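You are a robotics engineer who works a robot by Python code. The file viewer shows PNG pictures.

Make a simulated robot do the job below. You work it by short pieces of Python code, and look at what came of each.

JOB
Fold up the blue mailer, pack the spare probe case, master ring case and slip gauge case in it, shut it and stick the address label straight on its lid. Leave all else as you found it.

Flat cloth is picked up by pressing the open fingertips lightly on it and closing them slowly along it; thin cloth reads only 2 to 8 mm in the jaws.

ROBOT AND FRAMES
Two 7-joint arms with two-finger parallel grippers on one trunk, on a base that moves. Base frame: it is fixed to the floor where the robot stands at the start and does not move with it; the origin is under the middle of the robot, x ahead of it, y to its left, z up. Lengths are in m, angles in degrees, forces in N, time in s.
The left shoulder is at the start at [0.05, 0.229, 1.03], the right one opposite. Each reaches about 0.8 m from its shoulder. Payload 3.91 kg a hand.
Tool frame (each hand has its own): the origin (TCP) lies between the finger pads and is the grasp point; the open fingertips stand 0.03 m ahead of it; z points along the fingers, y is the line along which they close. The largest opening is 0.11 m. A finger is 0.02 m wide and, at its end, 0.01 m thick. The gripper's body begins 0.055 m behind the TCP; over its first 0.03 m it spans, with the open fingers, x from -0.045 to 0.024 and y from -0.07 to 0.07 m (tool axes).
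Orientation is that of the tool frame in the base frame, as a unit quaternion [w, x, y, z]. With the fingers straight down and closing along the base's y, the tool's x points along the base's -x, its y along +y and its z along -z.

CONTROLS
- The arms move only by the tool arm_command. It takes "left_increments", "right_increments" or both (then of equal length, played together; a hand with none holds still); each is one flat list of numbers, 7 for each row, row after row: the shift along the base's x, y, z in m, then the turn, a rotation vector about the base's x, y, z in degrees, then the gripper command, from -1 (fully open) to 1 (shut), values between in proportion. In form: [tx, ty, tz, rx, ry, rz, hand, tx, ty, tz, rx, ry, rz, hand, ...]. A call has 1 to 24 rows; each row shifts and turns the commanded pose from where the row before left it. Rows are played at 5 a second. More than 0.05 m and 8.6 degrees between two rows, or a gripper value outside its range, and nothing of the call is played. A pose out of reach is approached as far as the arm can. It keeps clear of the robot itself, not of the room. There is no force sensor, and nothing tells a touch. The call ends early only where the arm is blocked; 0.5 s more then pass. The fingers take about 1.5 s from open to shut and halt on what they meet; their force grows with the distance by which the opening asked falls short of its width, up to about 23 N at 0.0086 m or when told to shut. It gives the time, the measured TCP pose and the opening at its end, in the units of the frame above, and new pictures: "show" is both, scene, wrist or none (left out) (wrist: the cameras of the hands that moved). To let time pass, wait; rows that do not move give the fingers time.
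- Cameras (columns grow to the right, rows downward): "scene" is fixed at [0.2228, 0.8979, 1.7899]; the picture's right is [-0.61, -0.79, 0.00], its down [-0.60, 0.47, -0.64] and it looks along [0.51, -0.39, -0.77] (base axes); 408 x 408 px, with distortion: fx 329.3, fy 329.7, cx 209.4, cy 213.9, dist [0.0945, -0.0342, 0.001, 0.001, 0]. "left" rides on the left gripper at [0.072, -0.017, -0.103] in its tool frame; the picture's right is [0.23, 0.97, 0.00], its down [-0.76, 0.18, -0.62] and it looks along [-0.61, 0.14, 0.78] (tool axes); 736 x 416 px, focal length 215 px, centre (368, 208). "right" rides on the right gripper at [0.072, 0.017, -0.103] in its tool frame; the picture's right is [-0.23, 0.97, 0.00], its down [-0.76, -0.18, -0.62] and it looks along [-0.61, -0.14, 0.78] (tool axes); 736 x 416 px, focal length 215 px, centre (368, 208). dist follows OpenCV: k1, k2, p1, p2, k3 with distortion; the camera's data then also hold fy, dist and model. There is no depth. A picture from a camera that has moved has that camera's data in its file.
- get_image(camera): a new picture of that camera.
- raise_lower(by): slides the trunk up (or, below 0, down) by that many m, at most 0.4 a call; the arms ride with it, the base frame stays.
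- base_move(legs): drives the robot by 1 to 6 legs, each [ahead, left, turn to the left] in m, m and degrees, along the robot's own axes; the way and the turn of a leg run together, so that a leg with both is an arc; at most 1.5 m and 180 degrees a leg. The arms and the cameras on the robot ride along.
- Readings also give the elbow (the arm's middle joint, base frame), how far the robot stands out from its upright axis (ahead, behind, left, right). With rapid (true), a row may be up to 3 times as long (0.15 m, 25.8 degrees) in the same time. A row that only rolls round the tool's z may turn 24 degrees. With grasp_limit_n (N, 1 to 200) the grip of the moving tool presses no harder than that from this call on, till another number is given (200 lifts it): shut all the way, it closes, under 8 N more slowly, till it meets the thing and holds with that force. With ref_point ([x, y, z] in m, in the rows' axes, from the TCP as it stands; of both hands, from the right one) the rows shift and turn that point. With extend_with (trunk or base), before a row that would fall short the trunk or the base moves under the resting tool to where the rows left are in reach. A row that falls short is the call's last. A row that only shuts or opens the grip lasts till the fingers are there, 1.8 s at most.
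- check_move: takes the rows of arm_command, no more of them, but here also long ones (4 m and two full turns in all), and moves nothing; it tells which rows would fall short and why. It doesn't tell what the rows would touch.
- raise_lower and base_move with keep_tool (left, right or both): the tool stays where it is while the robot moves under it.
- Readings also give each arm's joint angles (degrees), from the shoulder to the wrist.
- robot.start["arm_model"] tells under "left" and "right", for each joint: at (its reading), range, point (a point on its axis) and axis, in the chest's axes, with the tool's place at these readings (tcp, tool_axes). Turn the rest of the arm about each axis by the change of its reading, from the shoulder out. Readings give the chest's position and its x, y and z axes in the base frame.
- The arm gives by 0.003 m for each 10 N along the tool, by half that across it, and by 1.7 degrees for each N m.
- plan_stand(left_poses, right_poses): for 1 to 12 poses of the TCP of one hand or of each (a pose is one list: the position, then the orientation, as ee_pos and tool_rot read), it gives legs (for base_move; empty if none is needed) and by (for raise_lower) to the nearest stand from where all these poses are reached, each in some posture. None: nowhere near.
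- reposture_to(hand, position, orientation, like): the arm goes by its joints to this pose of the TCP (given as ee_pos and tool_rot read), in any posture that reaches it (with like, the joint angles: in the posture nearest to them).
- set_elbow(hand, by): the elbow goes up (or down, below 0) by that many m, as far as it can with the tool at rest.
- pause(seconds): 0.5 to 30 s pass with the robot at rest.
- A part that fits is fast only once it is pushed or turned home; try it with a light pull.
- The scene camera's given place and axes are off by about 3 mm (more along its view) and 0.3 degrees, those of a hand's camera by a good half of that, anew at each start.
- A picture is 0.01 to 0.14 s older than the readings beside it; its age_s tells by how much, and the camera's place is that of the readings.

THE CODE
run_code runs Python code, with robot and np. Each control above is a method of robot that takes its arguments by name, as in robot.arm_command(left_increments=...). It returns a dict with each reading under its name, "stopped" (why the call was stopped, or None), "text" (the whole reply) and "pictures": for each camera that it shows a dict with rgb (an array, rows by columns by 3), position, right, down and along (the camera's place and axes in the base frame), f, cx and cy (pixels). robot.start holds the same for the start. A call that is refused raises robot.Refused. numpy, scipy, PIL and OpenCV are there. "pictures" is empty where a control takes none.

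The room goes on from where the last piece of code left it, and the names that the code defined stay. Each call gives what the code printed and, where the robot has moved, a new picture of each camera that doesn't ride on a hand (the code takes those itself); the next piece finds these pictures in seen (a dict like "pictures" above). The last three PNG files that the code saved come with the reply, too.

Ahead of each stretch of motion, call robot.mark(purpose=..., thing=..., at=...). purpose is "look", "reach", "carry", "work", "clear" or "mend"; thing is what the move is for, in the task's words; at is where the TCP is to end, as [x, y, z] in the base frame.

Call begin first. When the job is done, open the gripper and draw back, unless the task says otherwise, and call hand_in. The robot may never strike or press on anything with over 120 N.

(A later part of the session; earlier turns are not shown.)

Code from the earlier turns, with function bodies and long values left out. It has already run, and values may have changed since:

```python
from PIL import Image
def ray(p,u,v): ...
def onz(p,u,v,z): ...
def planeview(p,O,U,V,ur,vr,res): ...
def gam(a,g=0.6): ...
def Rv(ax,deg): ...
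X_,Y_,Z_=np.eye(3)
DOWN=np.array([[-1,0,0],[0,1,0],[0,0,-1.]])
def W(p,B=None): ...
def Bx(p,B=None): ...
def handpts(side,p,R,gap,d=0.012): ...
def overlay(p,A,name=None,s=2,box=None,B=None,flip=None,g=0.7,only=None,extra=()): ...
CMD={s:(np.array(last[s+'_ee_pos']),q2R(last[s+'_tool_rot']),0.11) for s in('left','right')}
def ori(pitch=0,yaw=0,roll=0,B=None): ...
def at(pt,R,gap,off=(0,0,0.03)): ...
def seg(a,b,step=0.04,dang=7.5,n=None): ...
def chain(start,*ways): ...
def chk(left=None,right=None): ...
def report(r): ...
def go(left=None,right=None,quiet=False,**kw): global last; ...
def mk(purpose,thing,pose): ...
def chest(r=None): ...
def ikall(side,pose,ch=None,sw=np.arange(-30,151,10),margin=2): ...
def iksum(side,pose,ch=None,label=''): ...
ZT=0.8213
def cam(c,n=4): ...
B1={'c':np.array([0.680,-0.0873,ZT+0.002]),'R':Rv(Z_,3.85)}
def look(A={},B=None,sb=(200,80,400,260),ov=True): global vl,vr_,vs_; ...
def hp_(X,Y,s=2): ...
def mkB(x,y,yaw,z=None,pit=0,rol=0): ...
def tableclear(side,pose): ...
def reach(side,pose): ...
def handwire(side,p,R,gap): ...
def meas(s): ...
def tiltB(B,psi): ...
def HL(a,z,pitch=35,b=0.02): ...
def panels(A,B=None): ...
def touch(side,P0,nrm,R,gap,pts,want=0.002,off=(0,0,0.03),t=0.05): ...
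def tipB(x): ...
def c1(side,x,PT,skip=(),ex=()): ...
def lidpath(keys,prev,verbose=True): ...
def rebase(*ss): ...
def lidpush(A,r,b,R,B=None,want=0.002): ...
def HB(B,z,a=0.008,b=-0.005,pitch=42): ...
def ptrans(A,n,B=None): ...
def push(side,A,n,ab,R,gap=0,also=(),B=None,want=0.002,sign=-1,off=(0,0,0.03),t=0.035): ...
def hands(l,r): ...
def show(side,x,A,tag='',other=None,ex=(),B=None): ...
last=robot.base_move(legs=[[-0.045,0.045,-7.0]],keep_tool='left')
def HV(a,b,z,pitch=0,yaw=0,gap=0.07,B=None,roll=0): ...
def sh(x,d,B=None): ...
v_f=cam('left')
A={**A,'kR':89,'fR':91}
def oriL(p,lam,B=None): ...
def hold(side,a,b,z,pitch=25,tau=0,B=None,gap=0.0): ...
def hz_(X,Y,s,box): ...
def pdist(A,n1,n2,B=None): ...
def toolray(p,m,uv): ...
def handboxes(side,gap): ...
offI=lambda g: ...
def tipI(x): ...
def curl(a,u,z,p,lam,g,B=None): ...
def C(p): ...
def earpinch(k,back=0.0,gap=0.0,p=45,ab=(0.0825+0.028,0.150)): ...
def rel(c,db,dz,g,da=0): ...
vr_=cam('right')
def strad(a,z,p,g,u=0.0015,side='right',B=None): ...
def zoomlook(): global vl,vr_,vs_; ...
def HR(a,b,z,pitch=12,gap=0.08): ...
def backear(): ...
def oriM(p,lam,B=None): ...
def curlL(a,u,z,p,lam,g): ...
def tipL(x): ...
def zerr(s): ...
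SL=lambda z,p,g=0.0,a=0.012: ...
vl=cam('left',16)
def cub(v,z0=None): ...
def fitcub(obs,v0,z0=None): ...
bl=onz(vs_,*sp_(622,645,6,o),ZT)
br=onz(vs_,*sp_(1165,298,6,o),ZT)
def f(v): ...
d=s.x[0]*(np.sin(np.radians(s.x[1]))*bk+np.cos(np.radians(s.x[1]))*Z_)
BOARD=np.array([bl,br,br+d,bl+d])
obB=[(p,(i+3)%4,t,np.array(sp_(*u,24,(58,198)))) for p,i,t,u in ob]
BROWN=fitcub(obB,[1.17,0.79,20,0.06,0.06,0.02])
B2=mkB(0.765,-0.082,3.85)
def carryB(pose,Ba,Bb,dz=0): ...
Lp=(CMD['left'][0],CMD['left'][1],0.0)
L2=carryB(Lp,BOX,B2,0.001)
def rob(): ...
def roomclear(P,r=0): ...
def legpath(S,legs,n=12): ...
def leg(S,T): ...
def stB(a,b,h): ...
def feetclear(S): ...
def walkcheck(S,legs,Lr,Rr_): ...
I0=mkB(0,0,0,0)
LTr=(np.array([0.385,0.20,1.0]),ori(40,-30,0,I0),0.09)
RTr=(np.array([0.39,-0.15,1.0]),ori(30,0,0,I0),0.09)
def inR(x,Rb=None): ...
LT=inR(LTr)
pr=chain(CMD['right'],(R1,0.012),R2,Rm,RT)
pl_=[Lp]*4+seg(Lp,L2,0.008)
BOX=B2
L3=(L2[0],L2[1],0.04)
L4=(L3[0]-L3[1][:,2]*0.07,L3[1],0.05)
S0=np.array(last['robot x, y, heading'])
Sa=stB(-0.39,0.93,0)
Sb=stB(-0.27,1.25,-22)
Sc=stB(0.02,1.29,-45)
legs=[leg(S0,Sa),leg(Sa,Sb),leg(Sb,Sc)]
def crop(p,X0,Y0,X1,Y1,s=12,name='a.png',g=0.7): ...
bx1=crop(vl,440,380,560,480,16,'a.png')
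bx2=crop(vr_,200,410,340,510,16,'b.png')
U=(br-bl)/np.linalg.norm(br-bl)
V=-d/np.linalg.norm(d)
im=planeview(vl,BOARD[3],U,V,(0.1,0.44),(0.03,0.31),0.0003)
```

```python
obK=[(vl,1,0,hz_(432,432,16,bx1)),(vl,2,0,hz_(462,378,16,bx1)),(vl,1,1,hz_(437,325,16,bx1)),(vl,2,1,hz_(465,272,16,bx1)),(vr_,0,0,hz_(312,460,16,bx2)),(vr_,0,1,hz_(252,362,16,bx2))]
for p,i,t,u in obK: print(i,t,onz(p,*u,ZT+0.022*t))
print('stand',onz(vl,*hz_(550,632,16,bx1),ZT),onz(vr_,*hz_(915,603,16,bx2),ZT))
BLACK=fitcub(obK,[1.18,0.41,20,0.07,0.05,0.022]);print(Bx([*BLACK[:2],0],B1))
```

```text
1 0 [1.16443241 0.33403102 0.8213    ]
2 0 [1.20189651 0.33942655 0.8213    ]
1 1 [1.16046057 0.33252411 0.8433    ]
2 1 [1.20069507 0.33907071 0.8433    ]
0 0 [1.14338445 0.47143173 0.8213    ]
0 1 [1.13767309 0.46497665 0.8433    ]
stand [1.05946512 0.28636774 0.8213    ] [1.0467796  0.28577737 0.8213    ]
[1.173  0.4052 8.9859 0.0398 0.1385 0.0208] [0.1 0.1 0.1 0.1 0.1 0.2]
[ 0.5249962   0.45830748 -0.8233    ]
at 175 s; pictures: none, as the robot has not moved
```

```python
print(handboxes('left',0.04))
def grasp(xy,head,p,g,h=0.004,z0=None,fw=0.0):
    "fingertips' lower edge h above the surface; pad centre over xy"
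    R=ori(p,head,0,I0);z0=ZT if z0 is None else z0
    tipc=np.array([xy[0],xy[1],z0+h+0.01*np.sin(np.radians(p))])+Rv(Z_,head)@[0.008*np.tan(np.radians(p))+fw,0,0]
    return at(tipc,R,g)
for p in (15,20,25,30,35):
    x=grasp(W([0.007,0.066,0])[:2],3.85,p,0.048,z0=ZT+0.004);show('left',x,A,'blk p%d'%p,other=(np.array([0,-1.,1]),DOWN,0))
def chestat(S,z): return np.array([S[0],S[1],z]),Rv(Z_,S[2])
for ar,brr,hd,cz,p in [(0.2,1.18,-90,1.18,30),(0.2,1.17,-90,1.12,25),(0.2,1.17,-90,1.08,25),(0.2,1.16,-100,1.12,25),(0.2,1.16,-105,1.18,25),(0.18,1.16,-110,1.18,25)]:
    S=stB(ar,brr,hd);ch=chestat(S,cz);x=grasp(BLACK[:2],-81,p,0.07,fw=-0.008)
    shp=ch[0]+ch[1]@[0.05,0.229,0];print(ar,brr,hd,cz,p,'reach %.3f'%np.linalg.norm(x[0]-0.19*x[1][:,2]-shp),'feet %.3f'%feetclear(S),'shoulder',Bx(shp,B1)[:2].round(2),roomclear(handpts('left',*x)))
    iksum('left',x,ch)
```

```text
{'tip+': ([-0.01, 0.02, 0], [0.01, 0.03, 0.03]), 'tip-': ([-0.01, -0.03, 0], [0.01, -0.02, 0.03]), 'fin+': ([-0.01, 0.02, -0.055], [0.01, 0.035, 0]), 'fin-': ([-0.01, -0.035, -0.055], [0.01, -0.02, 0]), 'body': ([-0.024, -0.06, -0.108], [0.024, 0.06, -0.055]), 'bodb': ([-0.046, -0.03, -0.1], [-0.02, 0.03, -0.055]), 'up': ([-0.04, -0.04, -0.15], [0.04, 0.04, -0.105]), 'cam': ([0.052, -0.039, -0.13], [0.095, 0.0049999999999999975, -0.085]), 'camb': ([0.03, -0.029, -0.14], [0.07, -0.005000000000000001, -0.112]), 'wrist': ([-0.045, -0.045, -0.235], [0.045, 0.045, -0.15])}
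blk p15 [0.009 0.066 0.009] g0.048 | fing base:tip+ 6 | body iL:body 11 | rch 0.49 tbl 0.008 hand 1.075
blk p20 [0.01  0.066 0.009] g0.048 | fing base:tip- 6 | body iL:body 7 | rch 0.47 tbl 0.008 hand 1.067
blk p25 [0.011 0.066 0.01 ] g0.048 | fing base:tip- 6 | body iL:body 3 | rch 0.46 tbl 0.008 hand 1.055
blk p30 [0.012 0.066 0.011] g0.048 | fing base:tip+ 6 | body sL:body -1 | rch 0.45 tbl 0.008 hand 1.044
blk p35 [0.013 0.066 0.012] g0.048 | fing base:tip+ 6 | body iL:body -4 | rch 0.44 tbl 0.008 hand 1.035
0.2 1.18 -90 1.18 30 reach 0.587 feet 0.045 shoulder [0.43 1.13] {'board': np.float64(0.06961134808566868), 'disp': np.float64(0.3461888254778653), 'wall': np.float64(0.042498772516411654)}
 | q6+1 sw -30..140(12) best 100 [77, 28, -99, 40, -99, 44, -156] | q6-1 sw -30..140(18) best 50 [60, 22, -44, 40, 41, -58, 14] 
0.2 1.17 -90 1.12 25 reach 0.579 feet 0.035 shoulder [0.43 1.12] {'board': np.float64(0.07069253090879594), 'disp': np.float64(0.3509494306481314), 'wall': np.float64(0.04190131724905788)}
 | q6+1 sw -30..140(12) best 100 [85, 31, -100, 45, -94, 54, -156] | q6-1 sw -30..140(18) best 50 [65, 25, -44, 45, 43, -72, 14] 
0.2 1.17 -90 1.08 25 reach 0.574 feet 0.035 shoulder [0.43 1.12] {'board': np.float64(0.07069253090879594), 'disp': np.float64(0.3509494306481314), 'wall': np.float64(0.04190131724905788)}
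 | q6+1 sw -30..140(12) best 100 [89, 32, -101, 48, -93, 58, -156] | q6-1 sw -30..140(18) best 50 [68, 26, -44, 48, 44, -76, 15] 
0.2 1.16 -100 1.12 25 reach 0.533 feet 0.000 shoulder [0.42 1.07] {'board': np.float64(0.07069253090879594), 'disp': np.float64(0.3509494306481314), 'wall': np.float64(0.04190131724905788)}
 | q6+1 sw -30..130(12) best 110 [93, 51, -115, 66, -94, 49, -145] | q6-1 sw -30..130(17) best 50 [50, 41, -31, 66, 42, -78, 20] 
0.2 1.16 -105 1.18 25 reach 0.531 feet 0.000 shoulder [0.41 1.05] {'board': np.float64(0.07069253090879594), 'disp': np.float64(0.3509494306481314), 'wall': np.float64(0.04190131724905788)}
 | q6+1 sw -30..130(11) best 110 [83, 58, -110, 67, -100, 44, -142] | q6-1 sw -30..130(17) best 50 [37, 44, -21, 67, 40, -73, 19] 
0.18 1.16 -110 1.18 25 reach 0.521 feet 0.000 shoulder [0.38 1.03] {'board': np.float64(0.07069253090879594), 'disp': np.float64(0.3509494306481314), 'wall': np.float64(0.04190131724905788)}
 | q6+1 sw 40..130(10) best 110 [82, 68, -108, 70, -100, 43, -144] | q6-1 sw -30..130(17) best 50 [27, 49, -9, 70, 41, -73, 17]
at 175 s; pictures: none, as the robot has not moved
```

```python
S0=np.array(last['robot x, y, heading'])
Sa=stB(-0.38,1.12,0);Sb=stB(-0.08,1.21,0)
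legs=[leg(S0,Sa),leg(Sa,Sb)];print(legs)
walkcheck(S0,legs,LTr,RTr)
```

```text
[[0.09395650452985649, 1.1401210898817022, -3.5500000000000114], [0.3000000000000001, 0.08999999999999994, 0.0]]
[-0.44 -0.02] 4 feet 0.18  | left [-0.07  0.2 ] board 0.30 disp 0.49 wall 0.64 | right [-0.04 -0.15] board 0.52 disp 0.81 wall 0.64
[-0.43  0.21] 3 feet 0.18  | left [-0.06  0.43] board 0.27 disp 0.29 wall 0.63 | right [-0.04  0.08] board 0.35 disp 0.59 wall 0.63
[-0.42  0.44] 2 feet 0.17  | left [-0.05  0.65] board 0.27 disp 0.10 wall 0.62 | right [-0.03  0.3 ] board 0.26 disp 0.38 wall 0.63
[-0.41  0.66] 1 feet 0.16  | left [-0.03  0.87] board 0.29 disp 0.10 wall 0.61 | right [-0.02  0.52] board 0.26 disp 0.19 wall 0.62
[-0.4   0.89] 1 feet 0.15  | left [-0.01  1.1 ] board 0.39 disp 0.21 wall 0.59 | right [-0.01  0.75] board 0.25 disp 0.07 wall 0.61
[-0.38  1.12] 0 feet 0.14  | left [0.01 1.32] board 0.56 disp 0.41 wall 0.57 | right [0.01 0.97] board 0.28 disp 0.10 wall 0.59
[-0.32  1.14] 0 feet 0.08  | left [0.07 1.34] board 0.55 disp 0.42 wall 0.51 | right [0.07 0.99] board 0.25 disp 0.11 wall 0.53
[-0.26  1.16] 0 feet 0.04  | left [0.13 1.36] board 0.55 disp 0.45 wall 0.45 | right [0.13 1.01] board 0.23 disp 0.14 wall 0.47
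[-0.2   1.17] 0 feet 0.05  | left [0.19 1.37] board 0.56 disp 0.48 wall 0.39 | right [0.19 1.02] board 0.22 disp 0.17 wall 0.41
[-0.14  1.19] 0 feet 0.07  | left [0.25 1.39] board 0.57 disp 0.52 wall 0.33 | right [0.25 1.04] board 0.22 disp 0.21 wall 0.35
[-0.08  1.21] 0 feet 0.09  | left [0.31 1.41] board 0.58 disp 0.55 wall 0.27 | right [0.31 1.06] board 0.23 disp 0.25 wall 0.29
at 175 s; pictures: none, as the robot has not moved
```

```python
for n,p,u in [('yellow',v_f,(0,385)),('yellow',v_f,(185,308)),('green',v_f,(25,95)),('floor far',v_f,(0,180))]:
    print(n,onz(p,*hp_(*u),0),ray(p,*hp_(*u)))
sl0=robot.start['pictures']['left'];sl0=C(sl0) if not isinstance(sl0['position'],np.ndarray) else sl0
overlay(sl0,None,'a.png',flip=2);print(sl0['position'],sl0['along'])
crop(v_f,0,0,400,420,6,'b.png')
```

```text
yellow [0.10607233 2.28987663 0.        ] [-0.19910338  0.90559338 -0.37451097]
yellow [0.55712999 2.29522472 0.        ] [-0.02305515  0.92416034 -0.38130844]
green [8.21256186e-01 6.15653643e+00 1.11022302e-16] [ 0.03295379  0.98768289 -0.15295931]
floor far [4.18543548e-01 4.32140870e+00 1.11022302e-16] [-0.04410182  0.97564204 -0.21488983]
[0.2485 0.3383 1.1961] [ 0.6061  0.143  -0.7824]
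b.png (536, 206, 736, 416)
at 175 s; pictures: a.png, b.png
```

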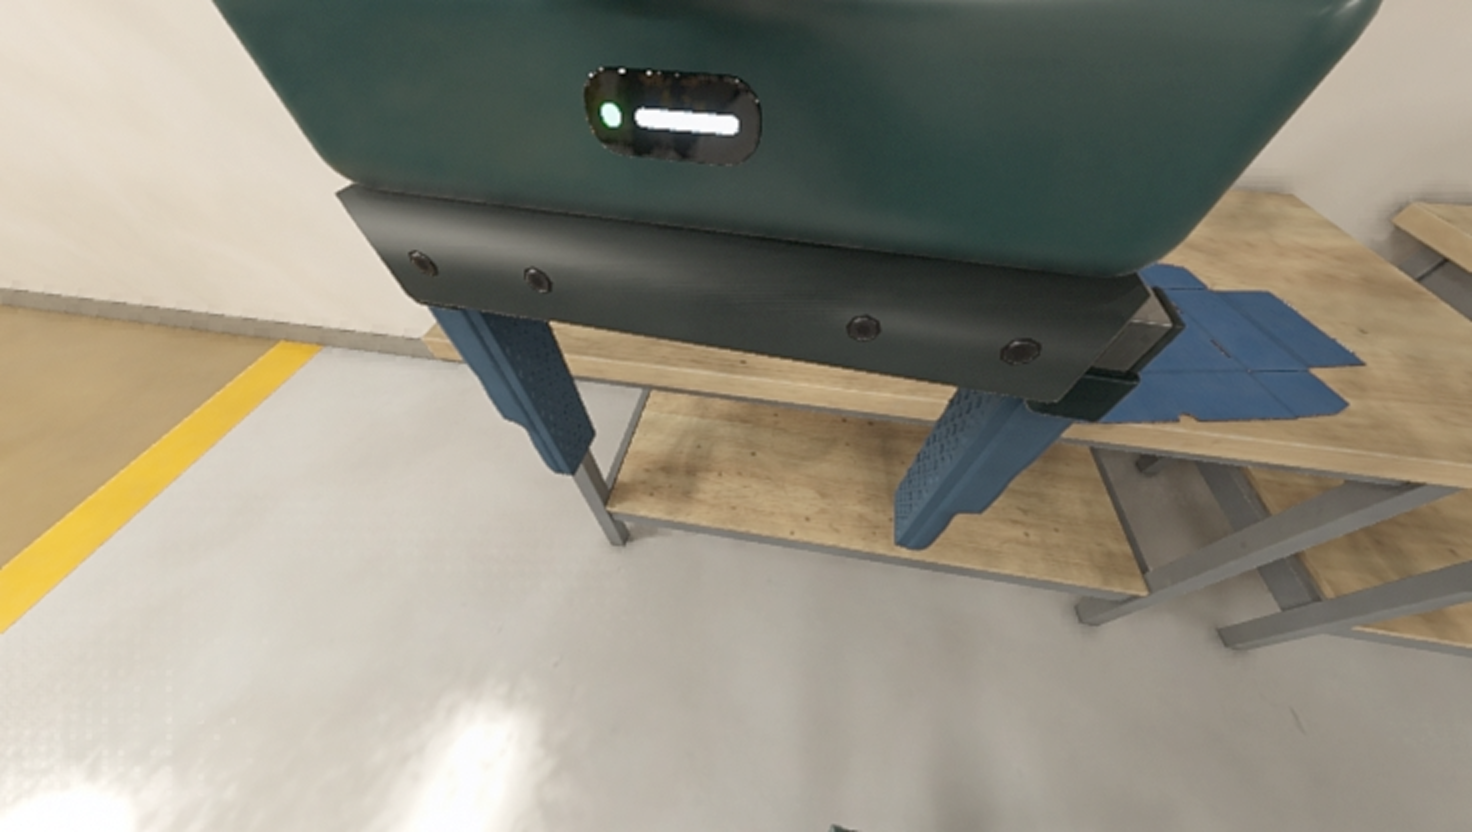

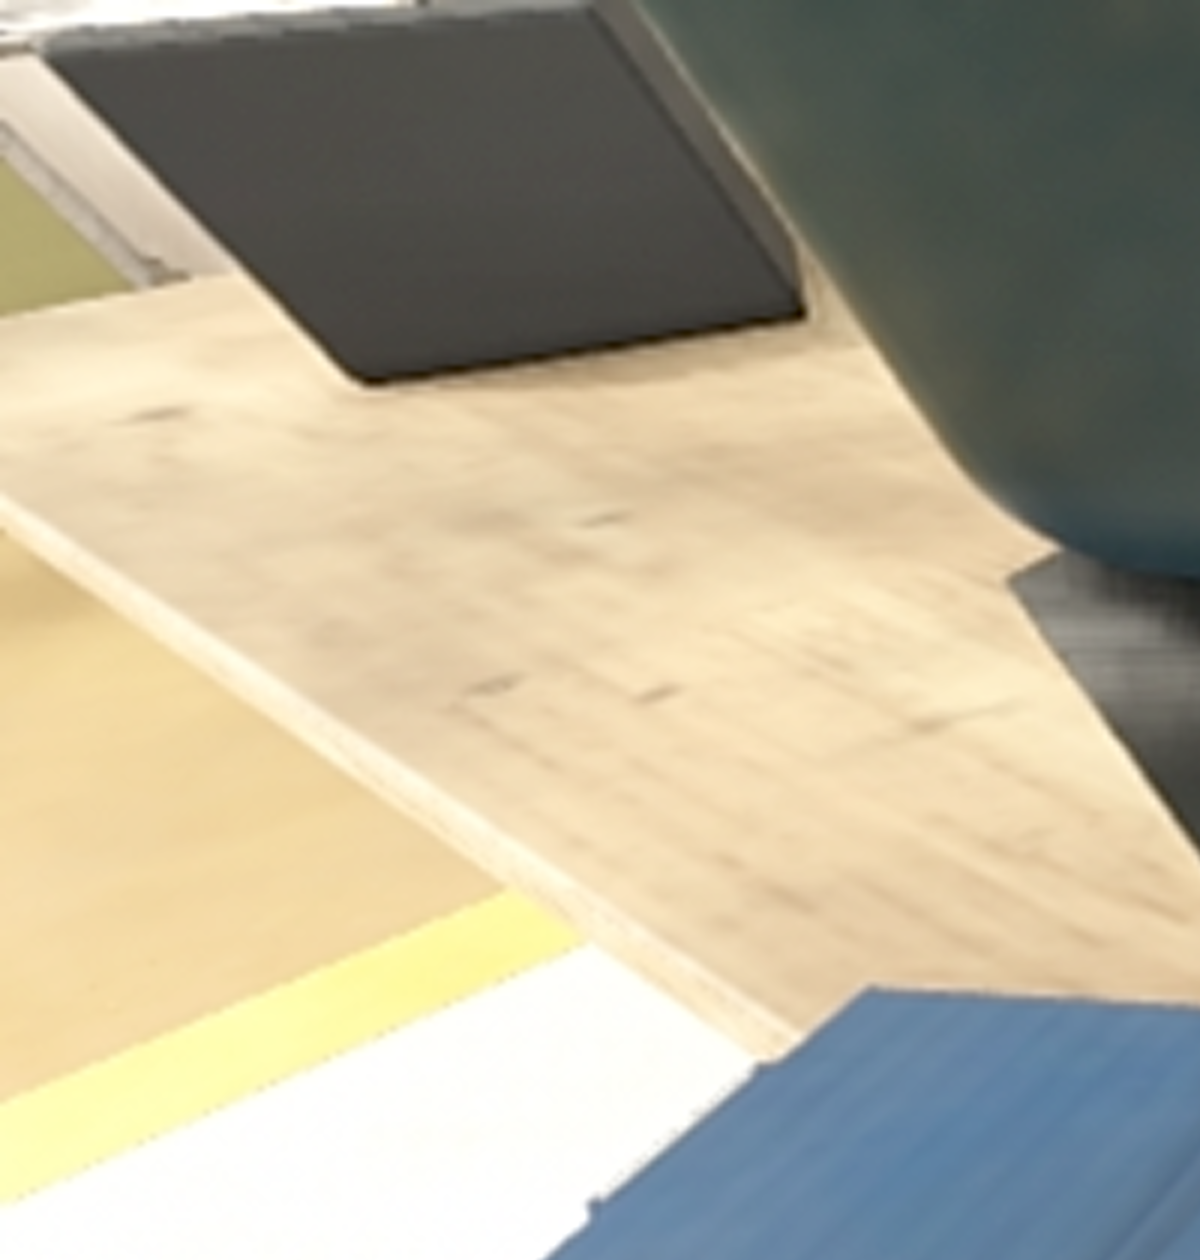

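```python
Sa=stB(-0.38,1.18,0);Sb=stB(-0.08,1.22,0)
legs=[leg(S0,Sa),leg(Sa,Sb)]
def walk(legs,**kw):
    global last
    last=robot.base_move(legs=legs,**kw);rebase('left','right');report(last);S=np.array(last['robot x, y, heading'])
    print('stand',S,Bx([S[0],S[1],0],B1)[:2].round(3),round(S[2]-3.85,1),'feet %.3f'%feetclear(S),last['stands out'])
mk('reach','master ring case',inR(RTr,mkB(*Sb,0)))
walk(legs)
look(A,BOX,sb=(0,150,220,408),ov=False)
```

```text
left [0.8851 1.3644 1.0001] err mm [0. 0. 0.] deg [0. 0. 0.] gap 0.0896 q [45.0, 72.3, -50.9, 141.8, 55.2, -64.4, 38.0] elb [0.6105, 1.6656, 1.115]
right [0.9122 1.0145 0.9955] err mm [0. 0. 0.] deg [0. 0. 0.] gap 0.0897 q [57.1, 43.4, -60.8, 137.2, 46.1, -106.2, 75.9] elb [0.7953, 0.7294, 1.0607]
t 187.0 chest [0.5132, 1.1376, 1.1814] stopped None
stand [0.511  1.1404 4.3   ] [-0.086  1.236] 0.4 feet 0.112 [0.44, 0.295, 0.585, 0.499]
at 187 s; pictures: scene, a.png, b.png, c.png
```

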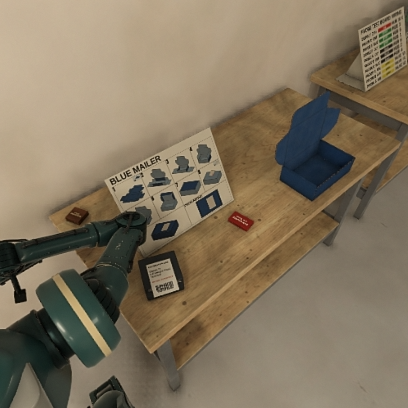

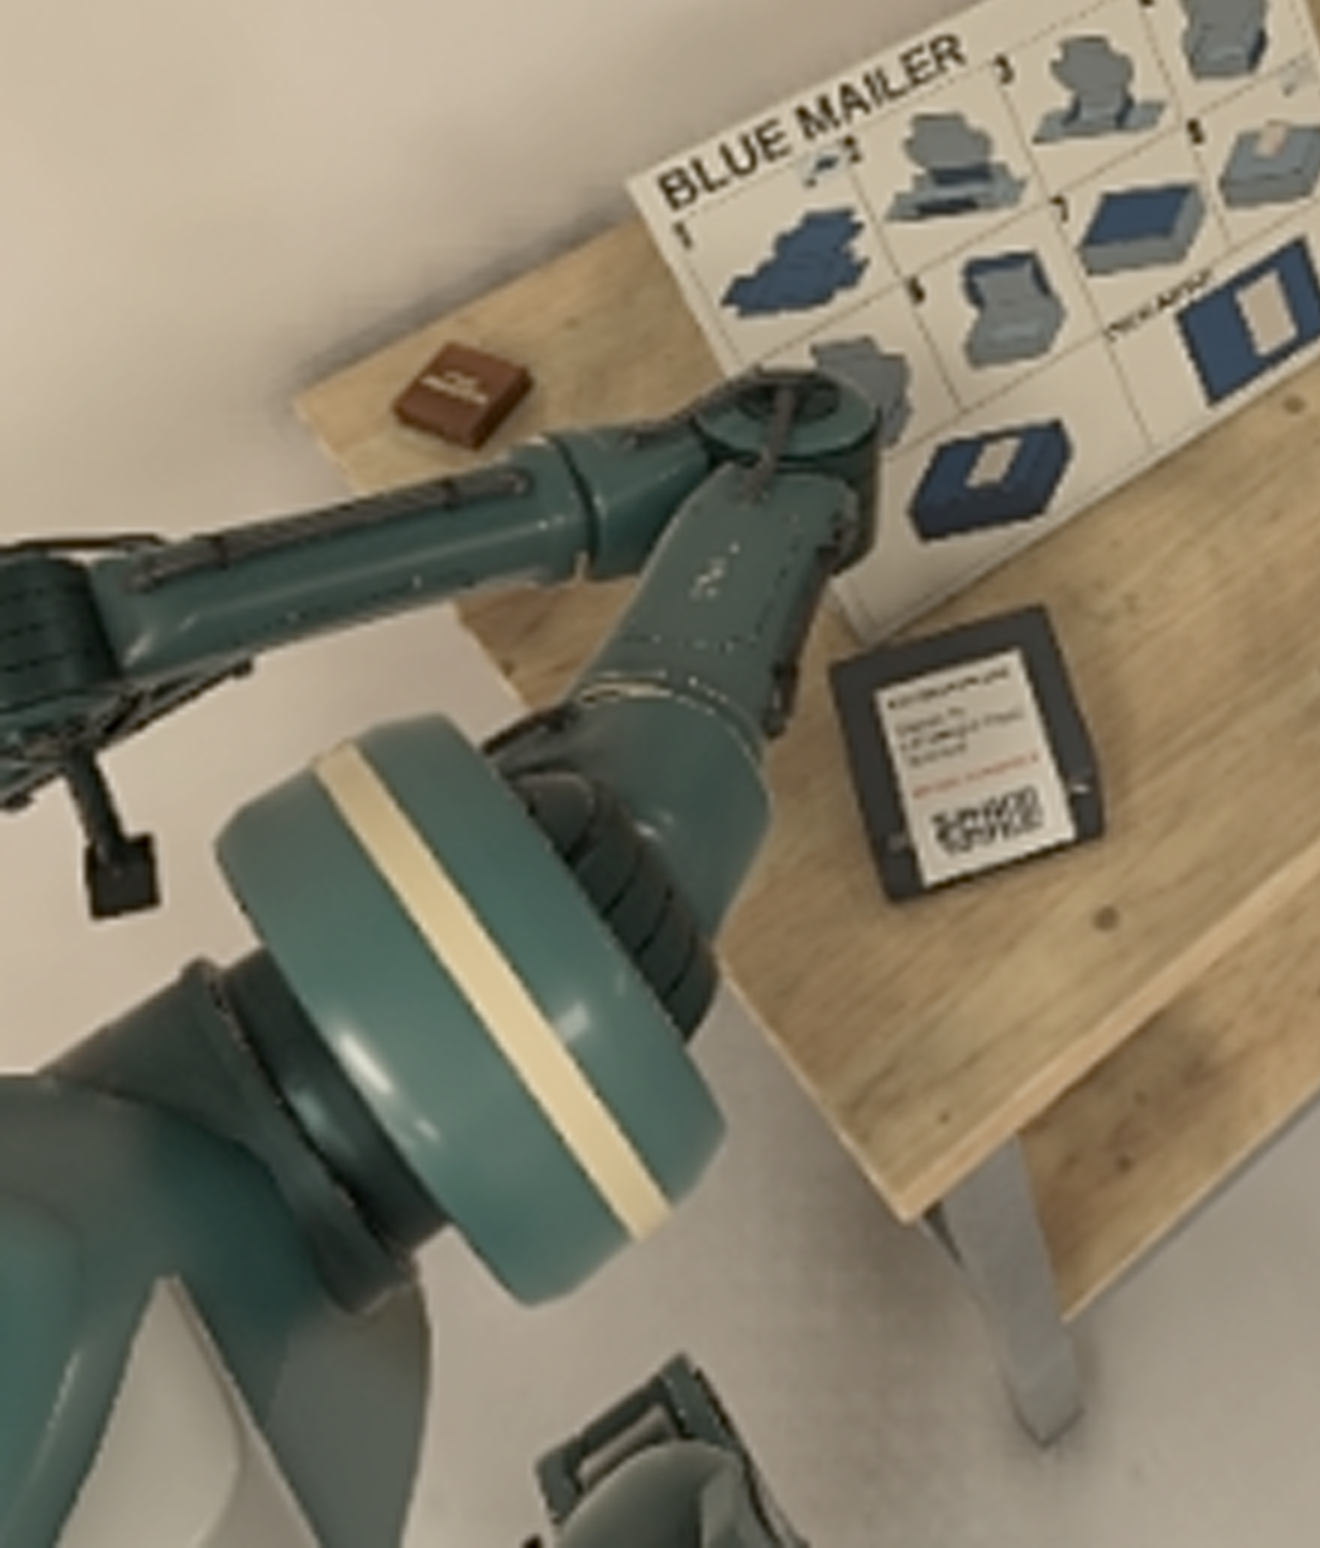

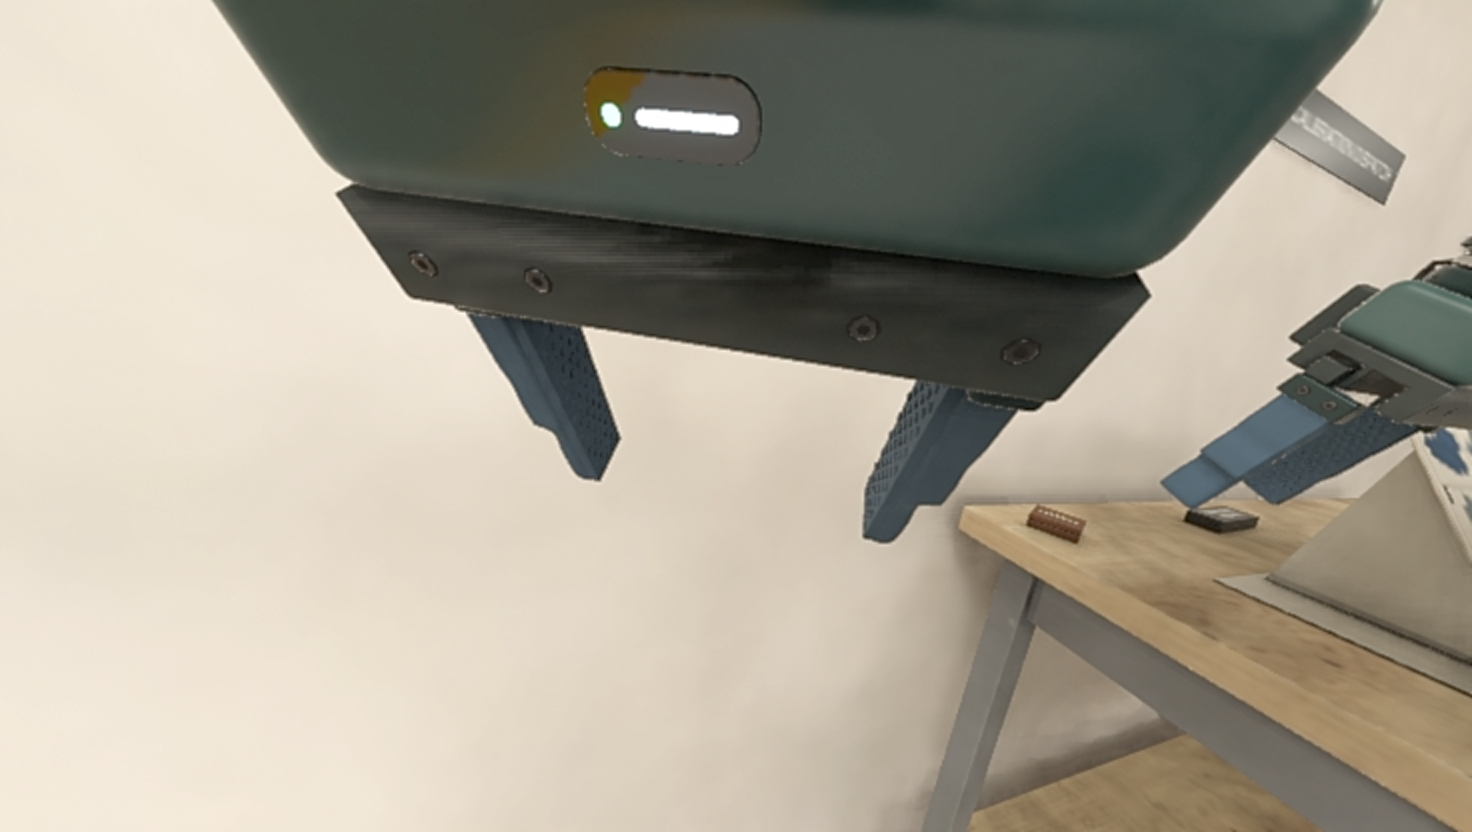

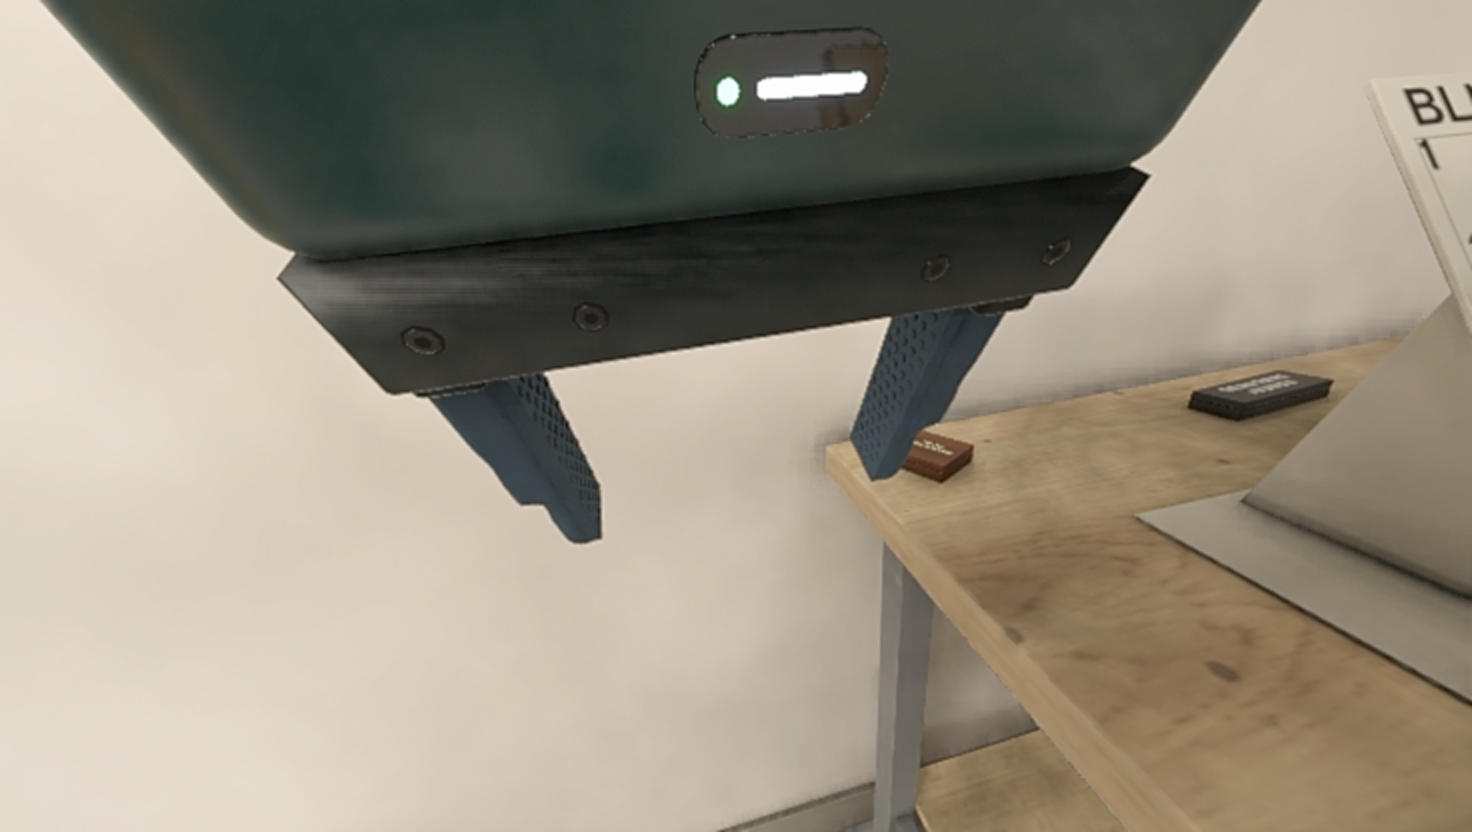

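```python
vr_=cam('right',10);keepR3=vr_;keepL3=vl
bx1=crop(vr_,1170,350,1350,440,14,'a.png',0.6);bx2=crop(vr_,880,410,1000,500,18,'b.png',0.6)
overlay(vr_,None,'c.png',s=6,box=(40,150,330,260),flip=2,extra=list(cub(BROWN))+list(cub(BLACK)))
```

```text
a.png (61, 196, 151, 241)
b.png (236, 166, 296, 211)
at 187 s; pictures: a.png, b.png, c.png
```

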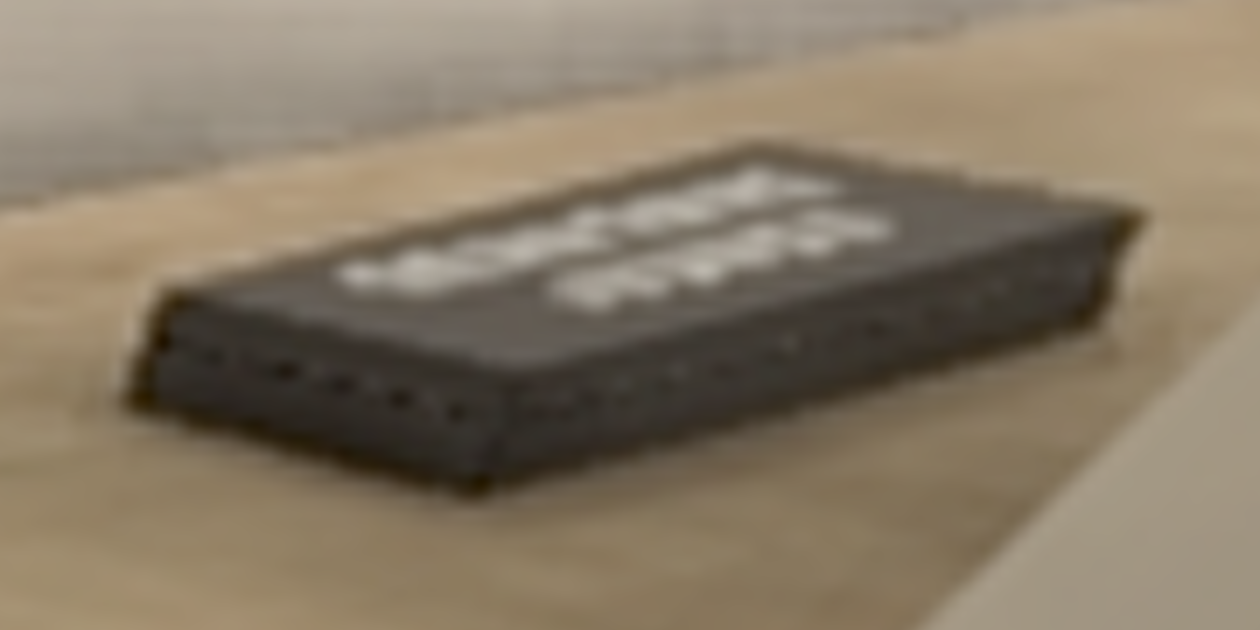

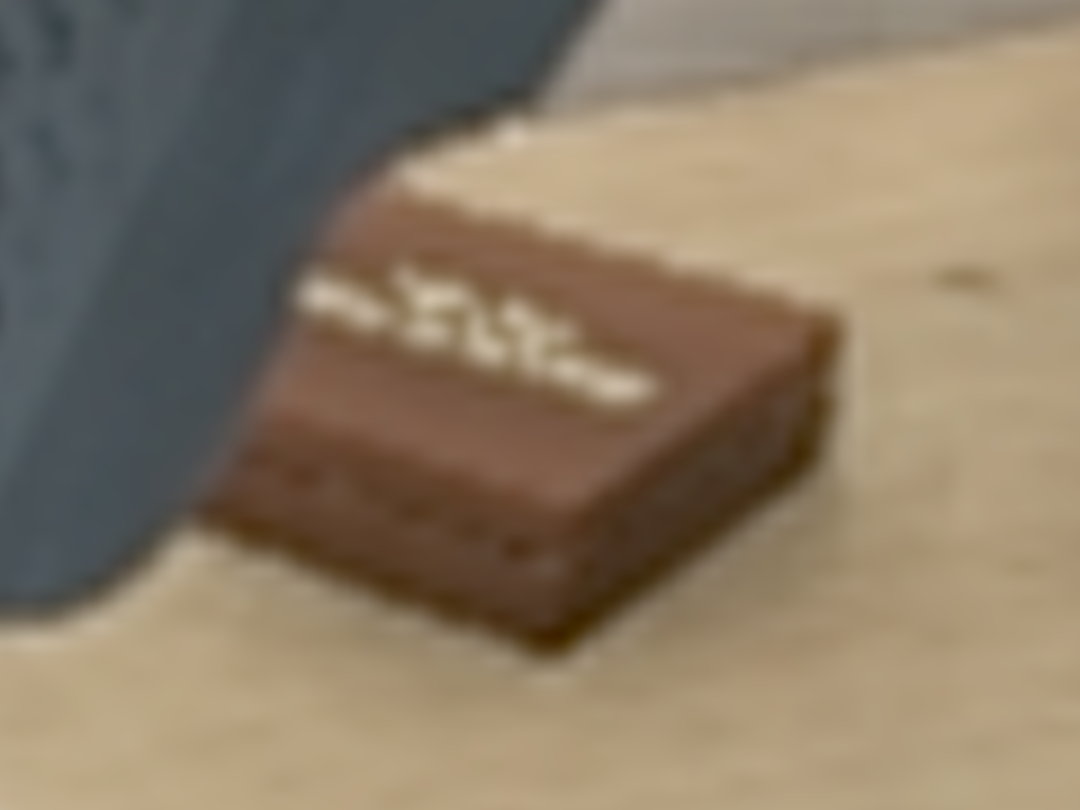

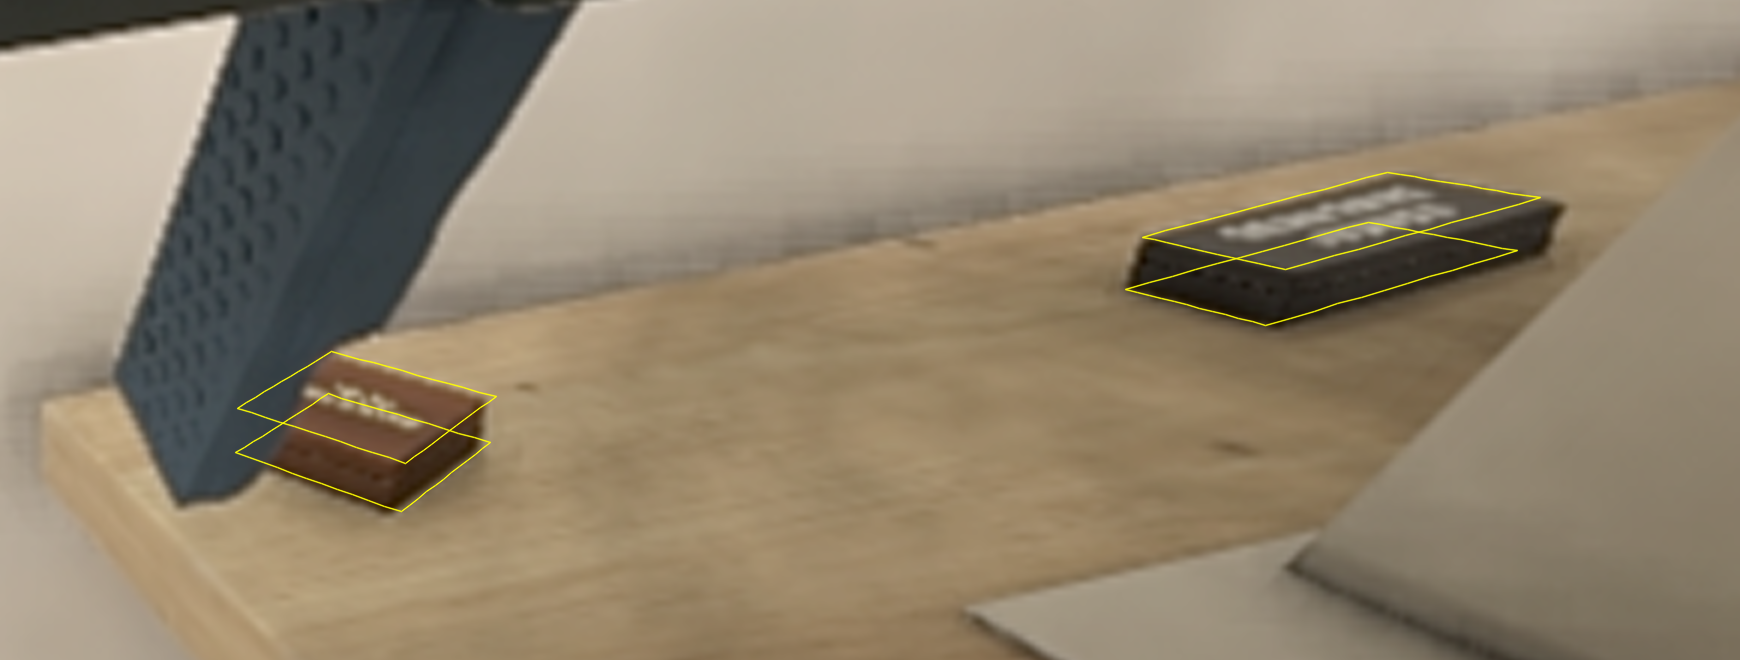

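```python
ob2=[(vr_,3,1,(165,290)),(vr_,0,1,(512,372)),(vr_,1,1,(1148,210)),(vr_,2,1,(762,138)),(vr_,3,0,(122,402)),(vr_,0,0,(478,500)),(vr_,1,0,(1097,325))]
obK2=[(p,i,t,hz_(*u,14,bx1)) for p,i,t,u in ob2]
_=fitcub(obK2,BLACK);BLACK=fitcub(obK2+obK,BLACK)
ob3=[(vr_,0,1,(563,515)),(vr_,1,1,(843,312)),(vr_,0,0,(552,660)),(vr_,1,0,(820,460))]
obB2=[(p,i,t,hz_(*u,18,bx2)) for p,i,t,u in ob3]
BROWN=fitcub(obB+obB2,BROWN)
def armclear(side,pose,sws=(20,40,60,80,100),ch=None):
    c,Rc=ch or chest();S=c+Rc@[0.05,0.229*(1 if side=='left' else -1),0];Wp=pose[0]-0.19*pose[1][:,2];t=''
    for s,q,m,E in ikall(side,pose,ch,sw=sws):
        if q[5]>0: continue
        P=np.vstack([np.linspace(S,E,10),np.linspace(E,Wp,10)]);o=roomclear(P,0.055);t+=' | sw%d m%d brd %.2f wall %.2f z %.2f'%(s,m,o['board'],o['wall'],E[2])
    o=roomclear(handpts(side,*pose));print(Bx(pose[0],B1).round(3),'rch %.3f'%np.linalg.norm(Wp-S),'hand brd %.3f wall %.3f'%(o['board'],o['wall']),t)
hB=BROWN[2]-90
Gb=grasp(BROWN[:2],hB,22,0.085,h=0.003)
Pb=(Gb[0]-Gb[1][:,2]*0.06,Gb[1],0.085)
pr=chain(CMD['right'],Pb)
for x in pr+[Gb]: armclear('right',x,(60,80,100))
chk(None,pr+[Gb])
LH=(np.array([0.52,0.27,1.14]),ori(50,0,0,I0),0.075)
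pl_=chain(CMD['left'],inR(LH))
for x in pl_: armclear('left',x,(20,40,60,80))
```

```text
[1.1712 0.4023 7.7504 0.0429 0.1401 0.0197] [0.3 0.5 0.2 0.3 0.2 0.4 0.1]
[1.1707 0.4035 7.3639 0.0429 0.1375 0.0205] [0.5 0.6 0.2 0.2 0.2 0.5 0.5 0.6 0.4 0.7 0.6 0.4 0.2]
[1.15910e+00 7.97800e-01 3.00906e+01 5.48000e-02 5.86000e-02 1.61000e-02] [0.4 1.  0.5 0.6 0.8 0.8 0.2 0.4 0.3 0.8 1.1]
[0.33  1.061 0.163] rch 0.282 hand brd 0.235 wall 0.265  | sw60 m5 brd 0.11 wall 0.33 z 1.03 | sw80 m11 brd 0.14 wall 0.33 z 1.12 | sw100 m11 brd 0.18 wall 0.33 z 1.21
[0.354 1.038 0.154] rch 0.308 hand brd 0.213 wall 0.235  | sw60 m7 brd 0.12 wall 0.30 z 1.03 | sw80 m16 brd 0.14 wall 0.30 z 1.12 | sw100 m16 brd 0.17 wall 0.30 z 1.21
[0.378 1.015 0.144] rch 0.336 hand brd 0.192 wall 0.206  | sw60 m8 brd 0.12 wall 0.27 z 1.03 | sw80 m21 brd 0.13 wall 0.27 z 1.11 | sw100 m23 brd 0.16 wall 0.27 z 1.20
[0.403 0.992 0.135] rch 0.366 hand brd 0.171 wall 0.177  | sw60 m9 brd 0.11 wall 0.24 z 1.03 | sw80 m21 brd 0.13 wall 0.24 z 1.11 | sw100 m29 brd 0.15 wall 0.24 z 1.20
[0.427 0.97  0.126] rch 0.397 hand brd 0.151 wall 0.149  | sw60 m11 brd 0.11 wall 0.21 z 1.03 | sw80 m22 brd 0.11 wall 0.21 z 1.11 | sw100 m36 brd 0.13 wall 0.21 z 1.19
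[0.451 0.947 0.116] rch 0.430 hand brd 0.134 wall 0.122  | sw60 m12 brd 0.10 wall 0.18 z 1.04 | sw80 m23 brd 0.10 wall 0.18 z 1.11 | sw100 m36 brd 0.11 wall 0.18 z 1.18
[0.475 0.924 0.107] rch 0.465 hand brd 0.122 wall 0.095  | sw60 m14 brd 0.09 wall 0.15 z 1.04 | sw80 m24 brd 0.09 wall 0.15 z 1.11 | sw100 m37 brd 0.10 wall 0.15 z 1.18
[0.5   0.901 0.098] rch 0.501 hand brd 0.114 wall 0.070  | sw60 m17 brd 0.08 wall 0.11 z 1.05 | sw80 m26 brd 0.08 wall 0.11 z 1.11 | sw100 m37 brd 0.08 wall 0.11 z 1.17
[0.524 0.878 0.088] rch 0.538 hand brd 0.113 wall 0.045  | sw60 m20 brd 0.07 wall 0.08 z 1.06 | sw80 m28 brd 0.07 wall 0.08 z 1.11 | sw100 m37 brd 0.08 wall 0.08 z 1.16
[0.534 0.858 0.033] rch 0.562 hand brd 0.103 wall 0.035  | sw60 m30 brd 0.07 wall 0.07 z 1.05 | sw80 m36 brd 0.06 wall 0.07 z 1.09 | sw100 m44 brd 0.06 wall 0.07 z 1.13
every row is in reach
[0.324 1.447 0.2  ] rch 0.247 hand brd 0.621 wall 0.254  | sw20 m4 brd 0.70 wall 0.36 z 0.91 | sw40 m4 brd 0.70 wall 0.36 z 0.96 | sw60 m4 brd 0.70 wall 0.36 z 1.03 | sw80 m4 brd 0.70 wall 0.36 z 1.12
[0.345 1.46  0.223] rch 0.261 hand brd 0.636 wall 0.236  | sw20 m4 brd 0.71 wall 0.35 z 0.92 | sw40 m6 brd 0.71 wall 0.35 z 0.97 | sw60 m6 brd 0.71 wall 0.35 z 1.05 | sw80 m6 brd 0.71 wall 0.35 z 1.14
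[0.367 1.473 0.247] rch 0.276 hand brd 0.652 wall 0.218  | sw20 m3 brd 0.71 wall 0.33 z 0.94 | sw40 m10 brd 0.71 wall 0.33 z 0.99 | sw60 m10 brd 0.71 wall 0.33 z 1.06 | sw80 m10 brd 0.71 wall 0.33 z 1.15
[0.388 1.485 0.27 ] rch 0.294 hand brd 0.666 wall 0.200  | sw20 m3 brd 0.71 wall 0.32 z 0.96 | sw40 m13 brd 0.71 wall 0.32 z 1.00 | sw60 m13 brd 0.71 wall 0.32 z 1.07 | sw80 m13 brd 0.71 wall 0.32 z 1.16
[0.41  1.498 0.293] rch 0.313 hand brd 0.681 wall 0.182  | sw20 m3 brd 0.71 wall 0.30 z 0.97 | sw40 m13 brd 0.71 wall 0.30 z 1.02 | sw60 m18 brd 0.71 wall 0.30 z 1.09 | sw80 m18 brd 0.71 wall 0.30 z 1.17
[0.432 1.51  0.317] rch 0.335 hand brd 0.690 wall 0.164  | sw20 m3 brd 0.72 wall 0.28 z 0.99 | sw40 m12 brd 0.72 wall 0.28 z 1.03 | sw60 m22 brd 0.72 wall 0.28 z 1.10 | sw80 m22 brd 0.72 wall 0.28 z 1.18
at 187 s; pictures: scene
```

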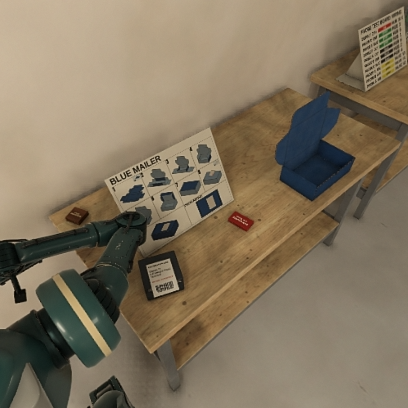

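```python
mk('reach','master ring case',Gb)
go(None,pr)
vr_=cam('right',6)
overlay(vr_,None,'a.png',flip=2,extra=list(cub(BROWN)))
```

```text
left [0.884  1.3635 1.0005] err mm [-1.1 -0.9  0.4] deg [-0.1 -0.2 -0. ] gap 0.0896 q [44.9, 72.3, -50.9, 141.9, 55.0, -64.4, 38.1] elb [0.6105, 1.6656, 1.115]
right [1.1417 0.8246 0.9114] err mm [-2.1  0.4 -0.1] deg [ 0.1 -0.1  0.2] gap 0.0854 q [62.0, 33.8, -54.4, 64.0, 39.0, -93.6, 83.5] elb [0.8283, 0.7734, 1.0686]
t 189.3 chest [0.5108, 1.1382, 1.1816] stopped None
at 189 s; pictures: scene, a.png
```

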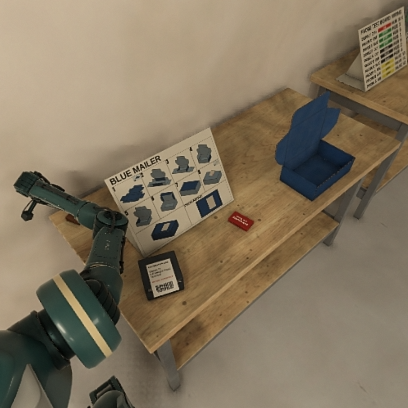

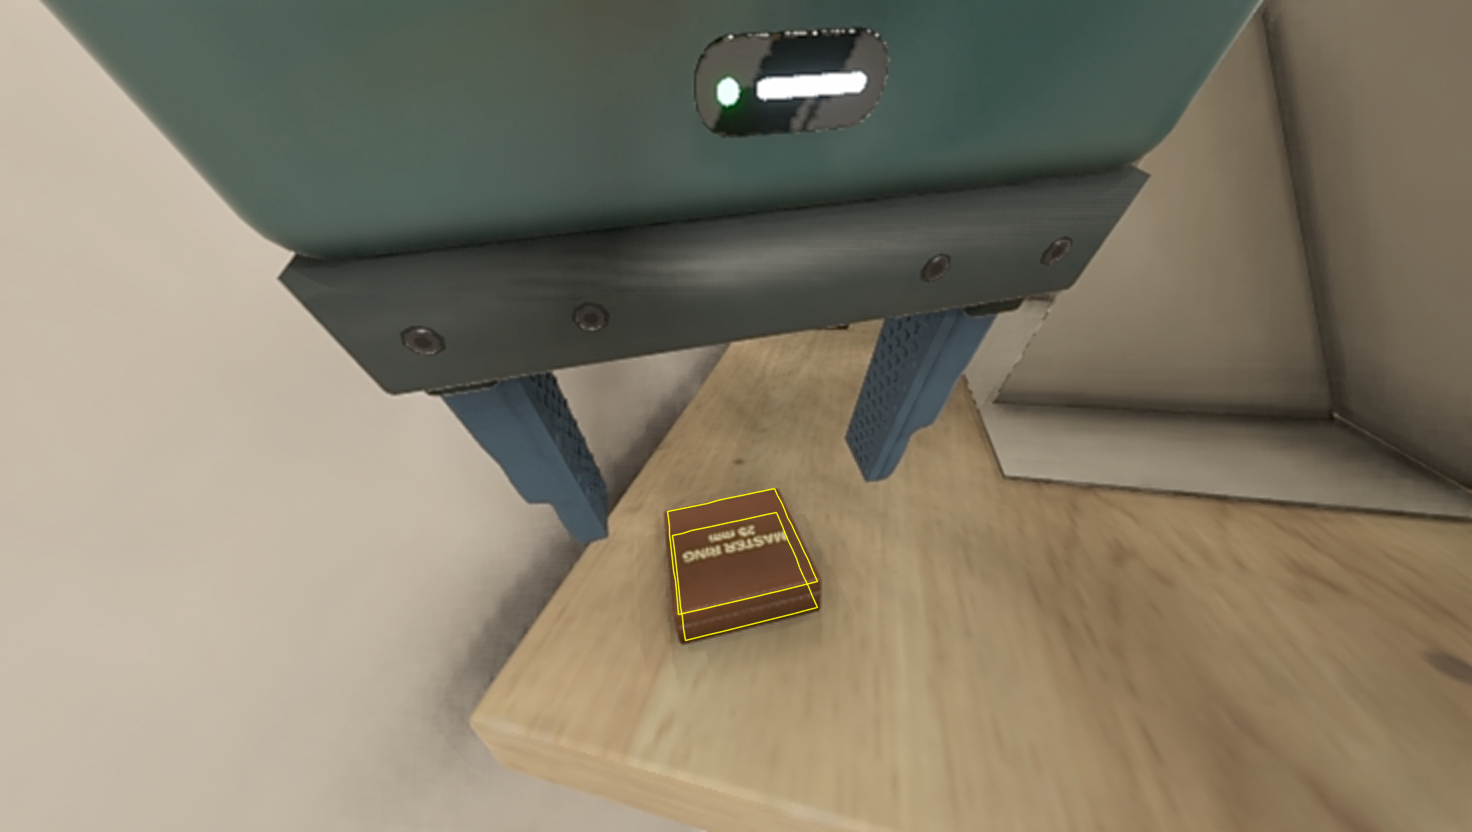

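```python
Gb=grasp(BROWN[:2]+[0.001,0.001],hB,22,0.075,h=0.0025)
go(None,seg(CMD['right'],Gb,0.015),quiet=True)
Gc=(Gb[0],Gb[1],0.0)
go(None,[Gc],grasp_limit_n=18)
GRB=meas('right')
vr_=cam('right');overlay(vr_,None,'a.png',flip=2,extra=list(cub(BROWN)))
```

```text
left [0.8841 1.3636 1.0004] err mm [-1.  -0.8  0.3] deg [-0.1 -0.2 -0. ] gap 0.0896 q [44.9, 72.3, -50.9, 141.9, 55.0, -64.4, 38.1] elb [0.6105, 1.6656, 1.115]
right [1.1562 0.8062 0.8569] err mm [0.1 0.5 1.5] deg [0.  0.  0.1] gap 0.0576 q [59.9, 30.3, -54.8, 52.1, 36.9, -83.8, 79.9] elb [0.8293, 0.7888, 1.0544]
t 191.9 chest [0.5109, 1.1382, 1.1816] stopped None
at 192 s; pictures: scene, a.png
```

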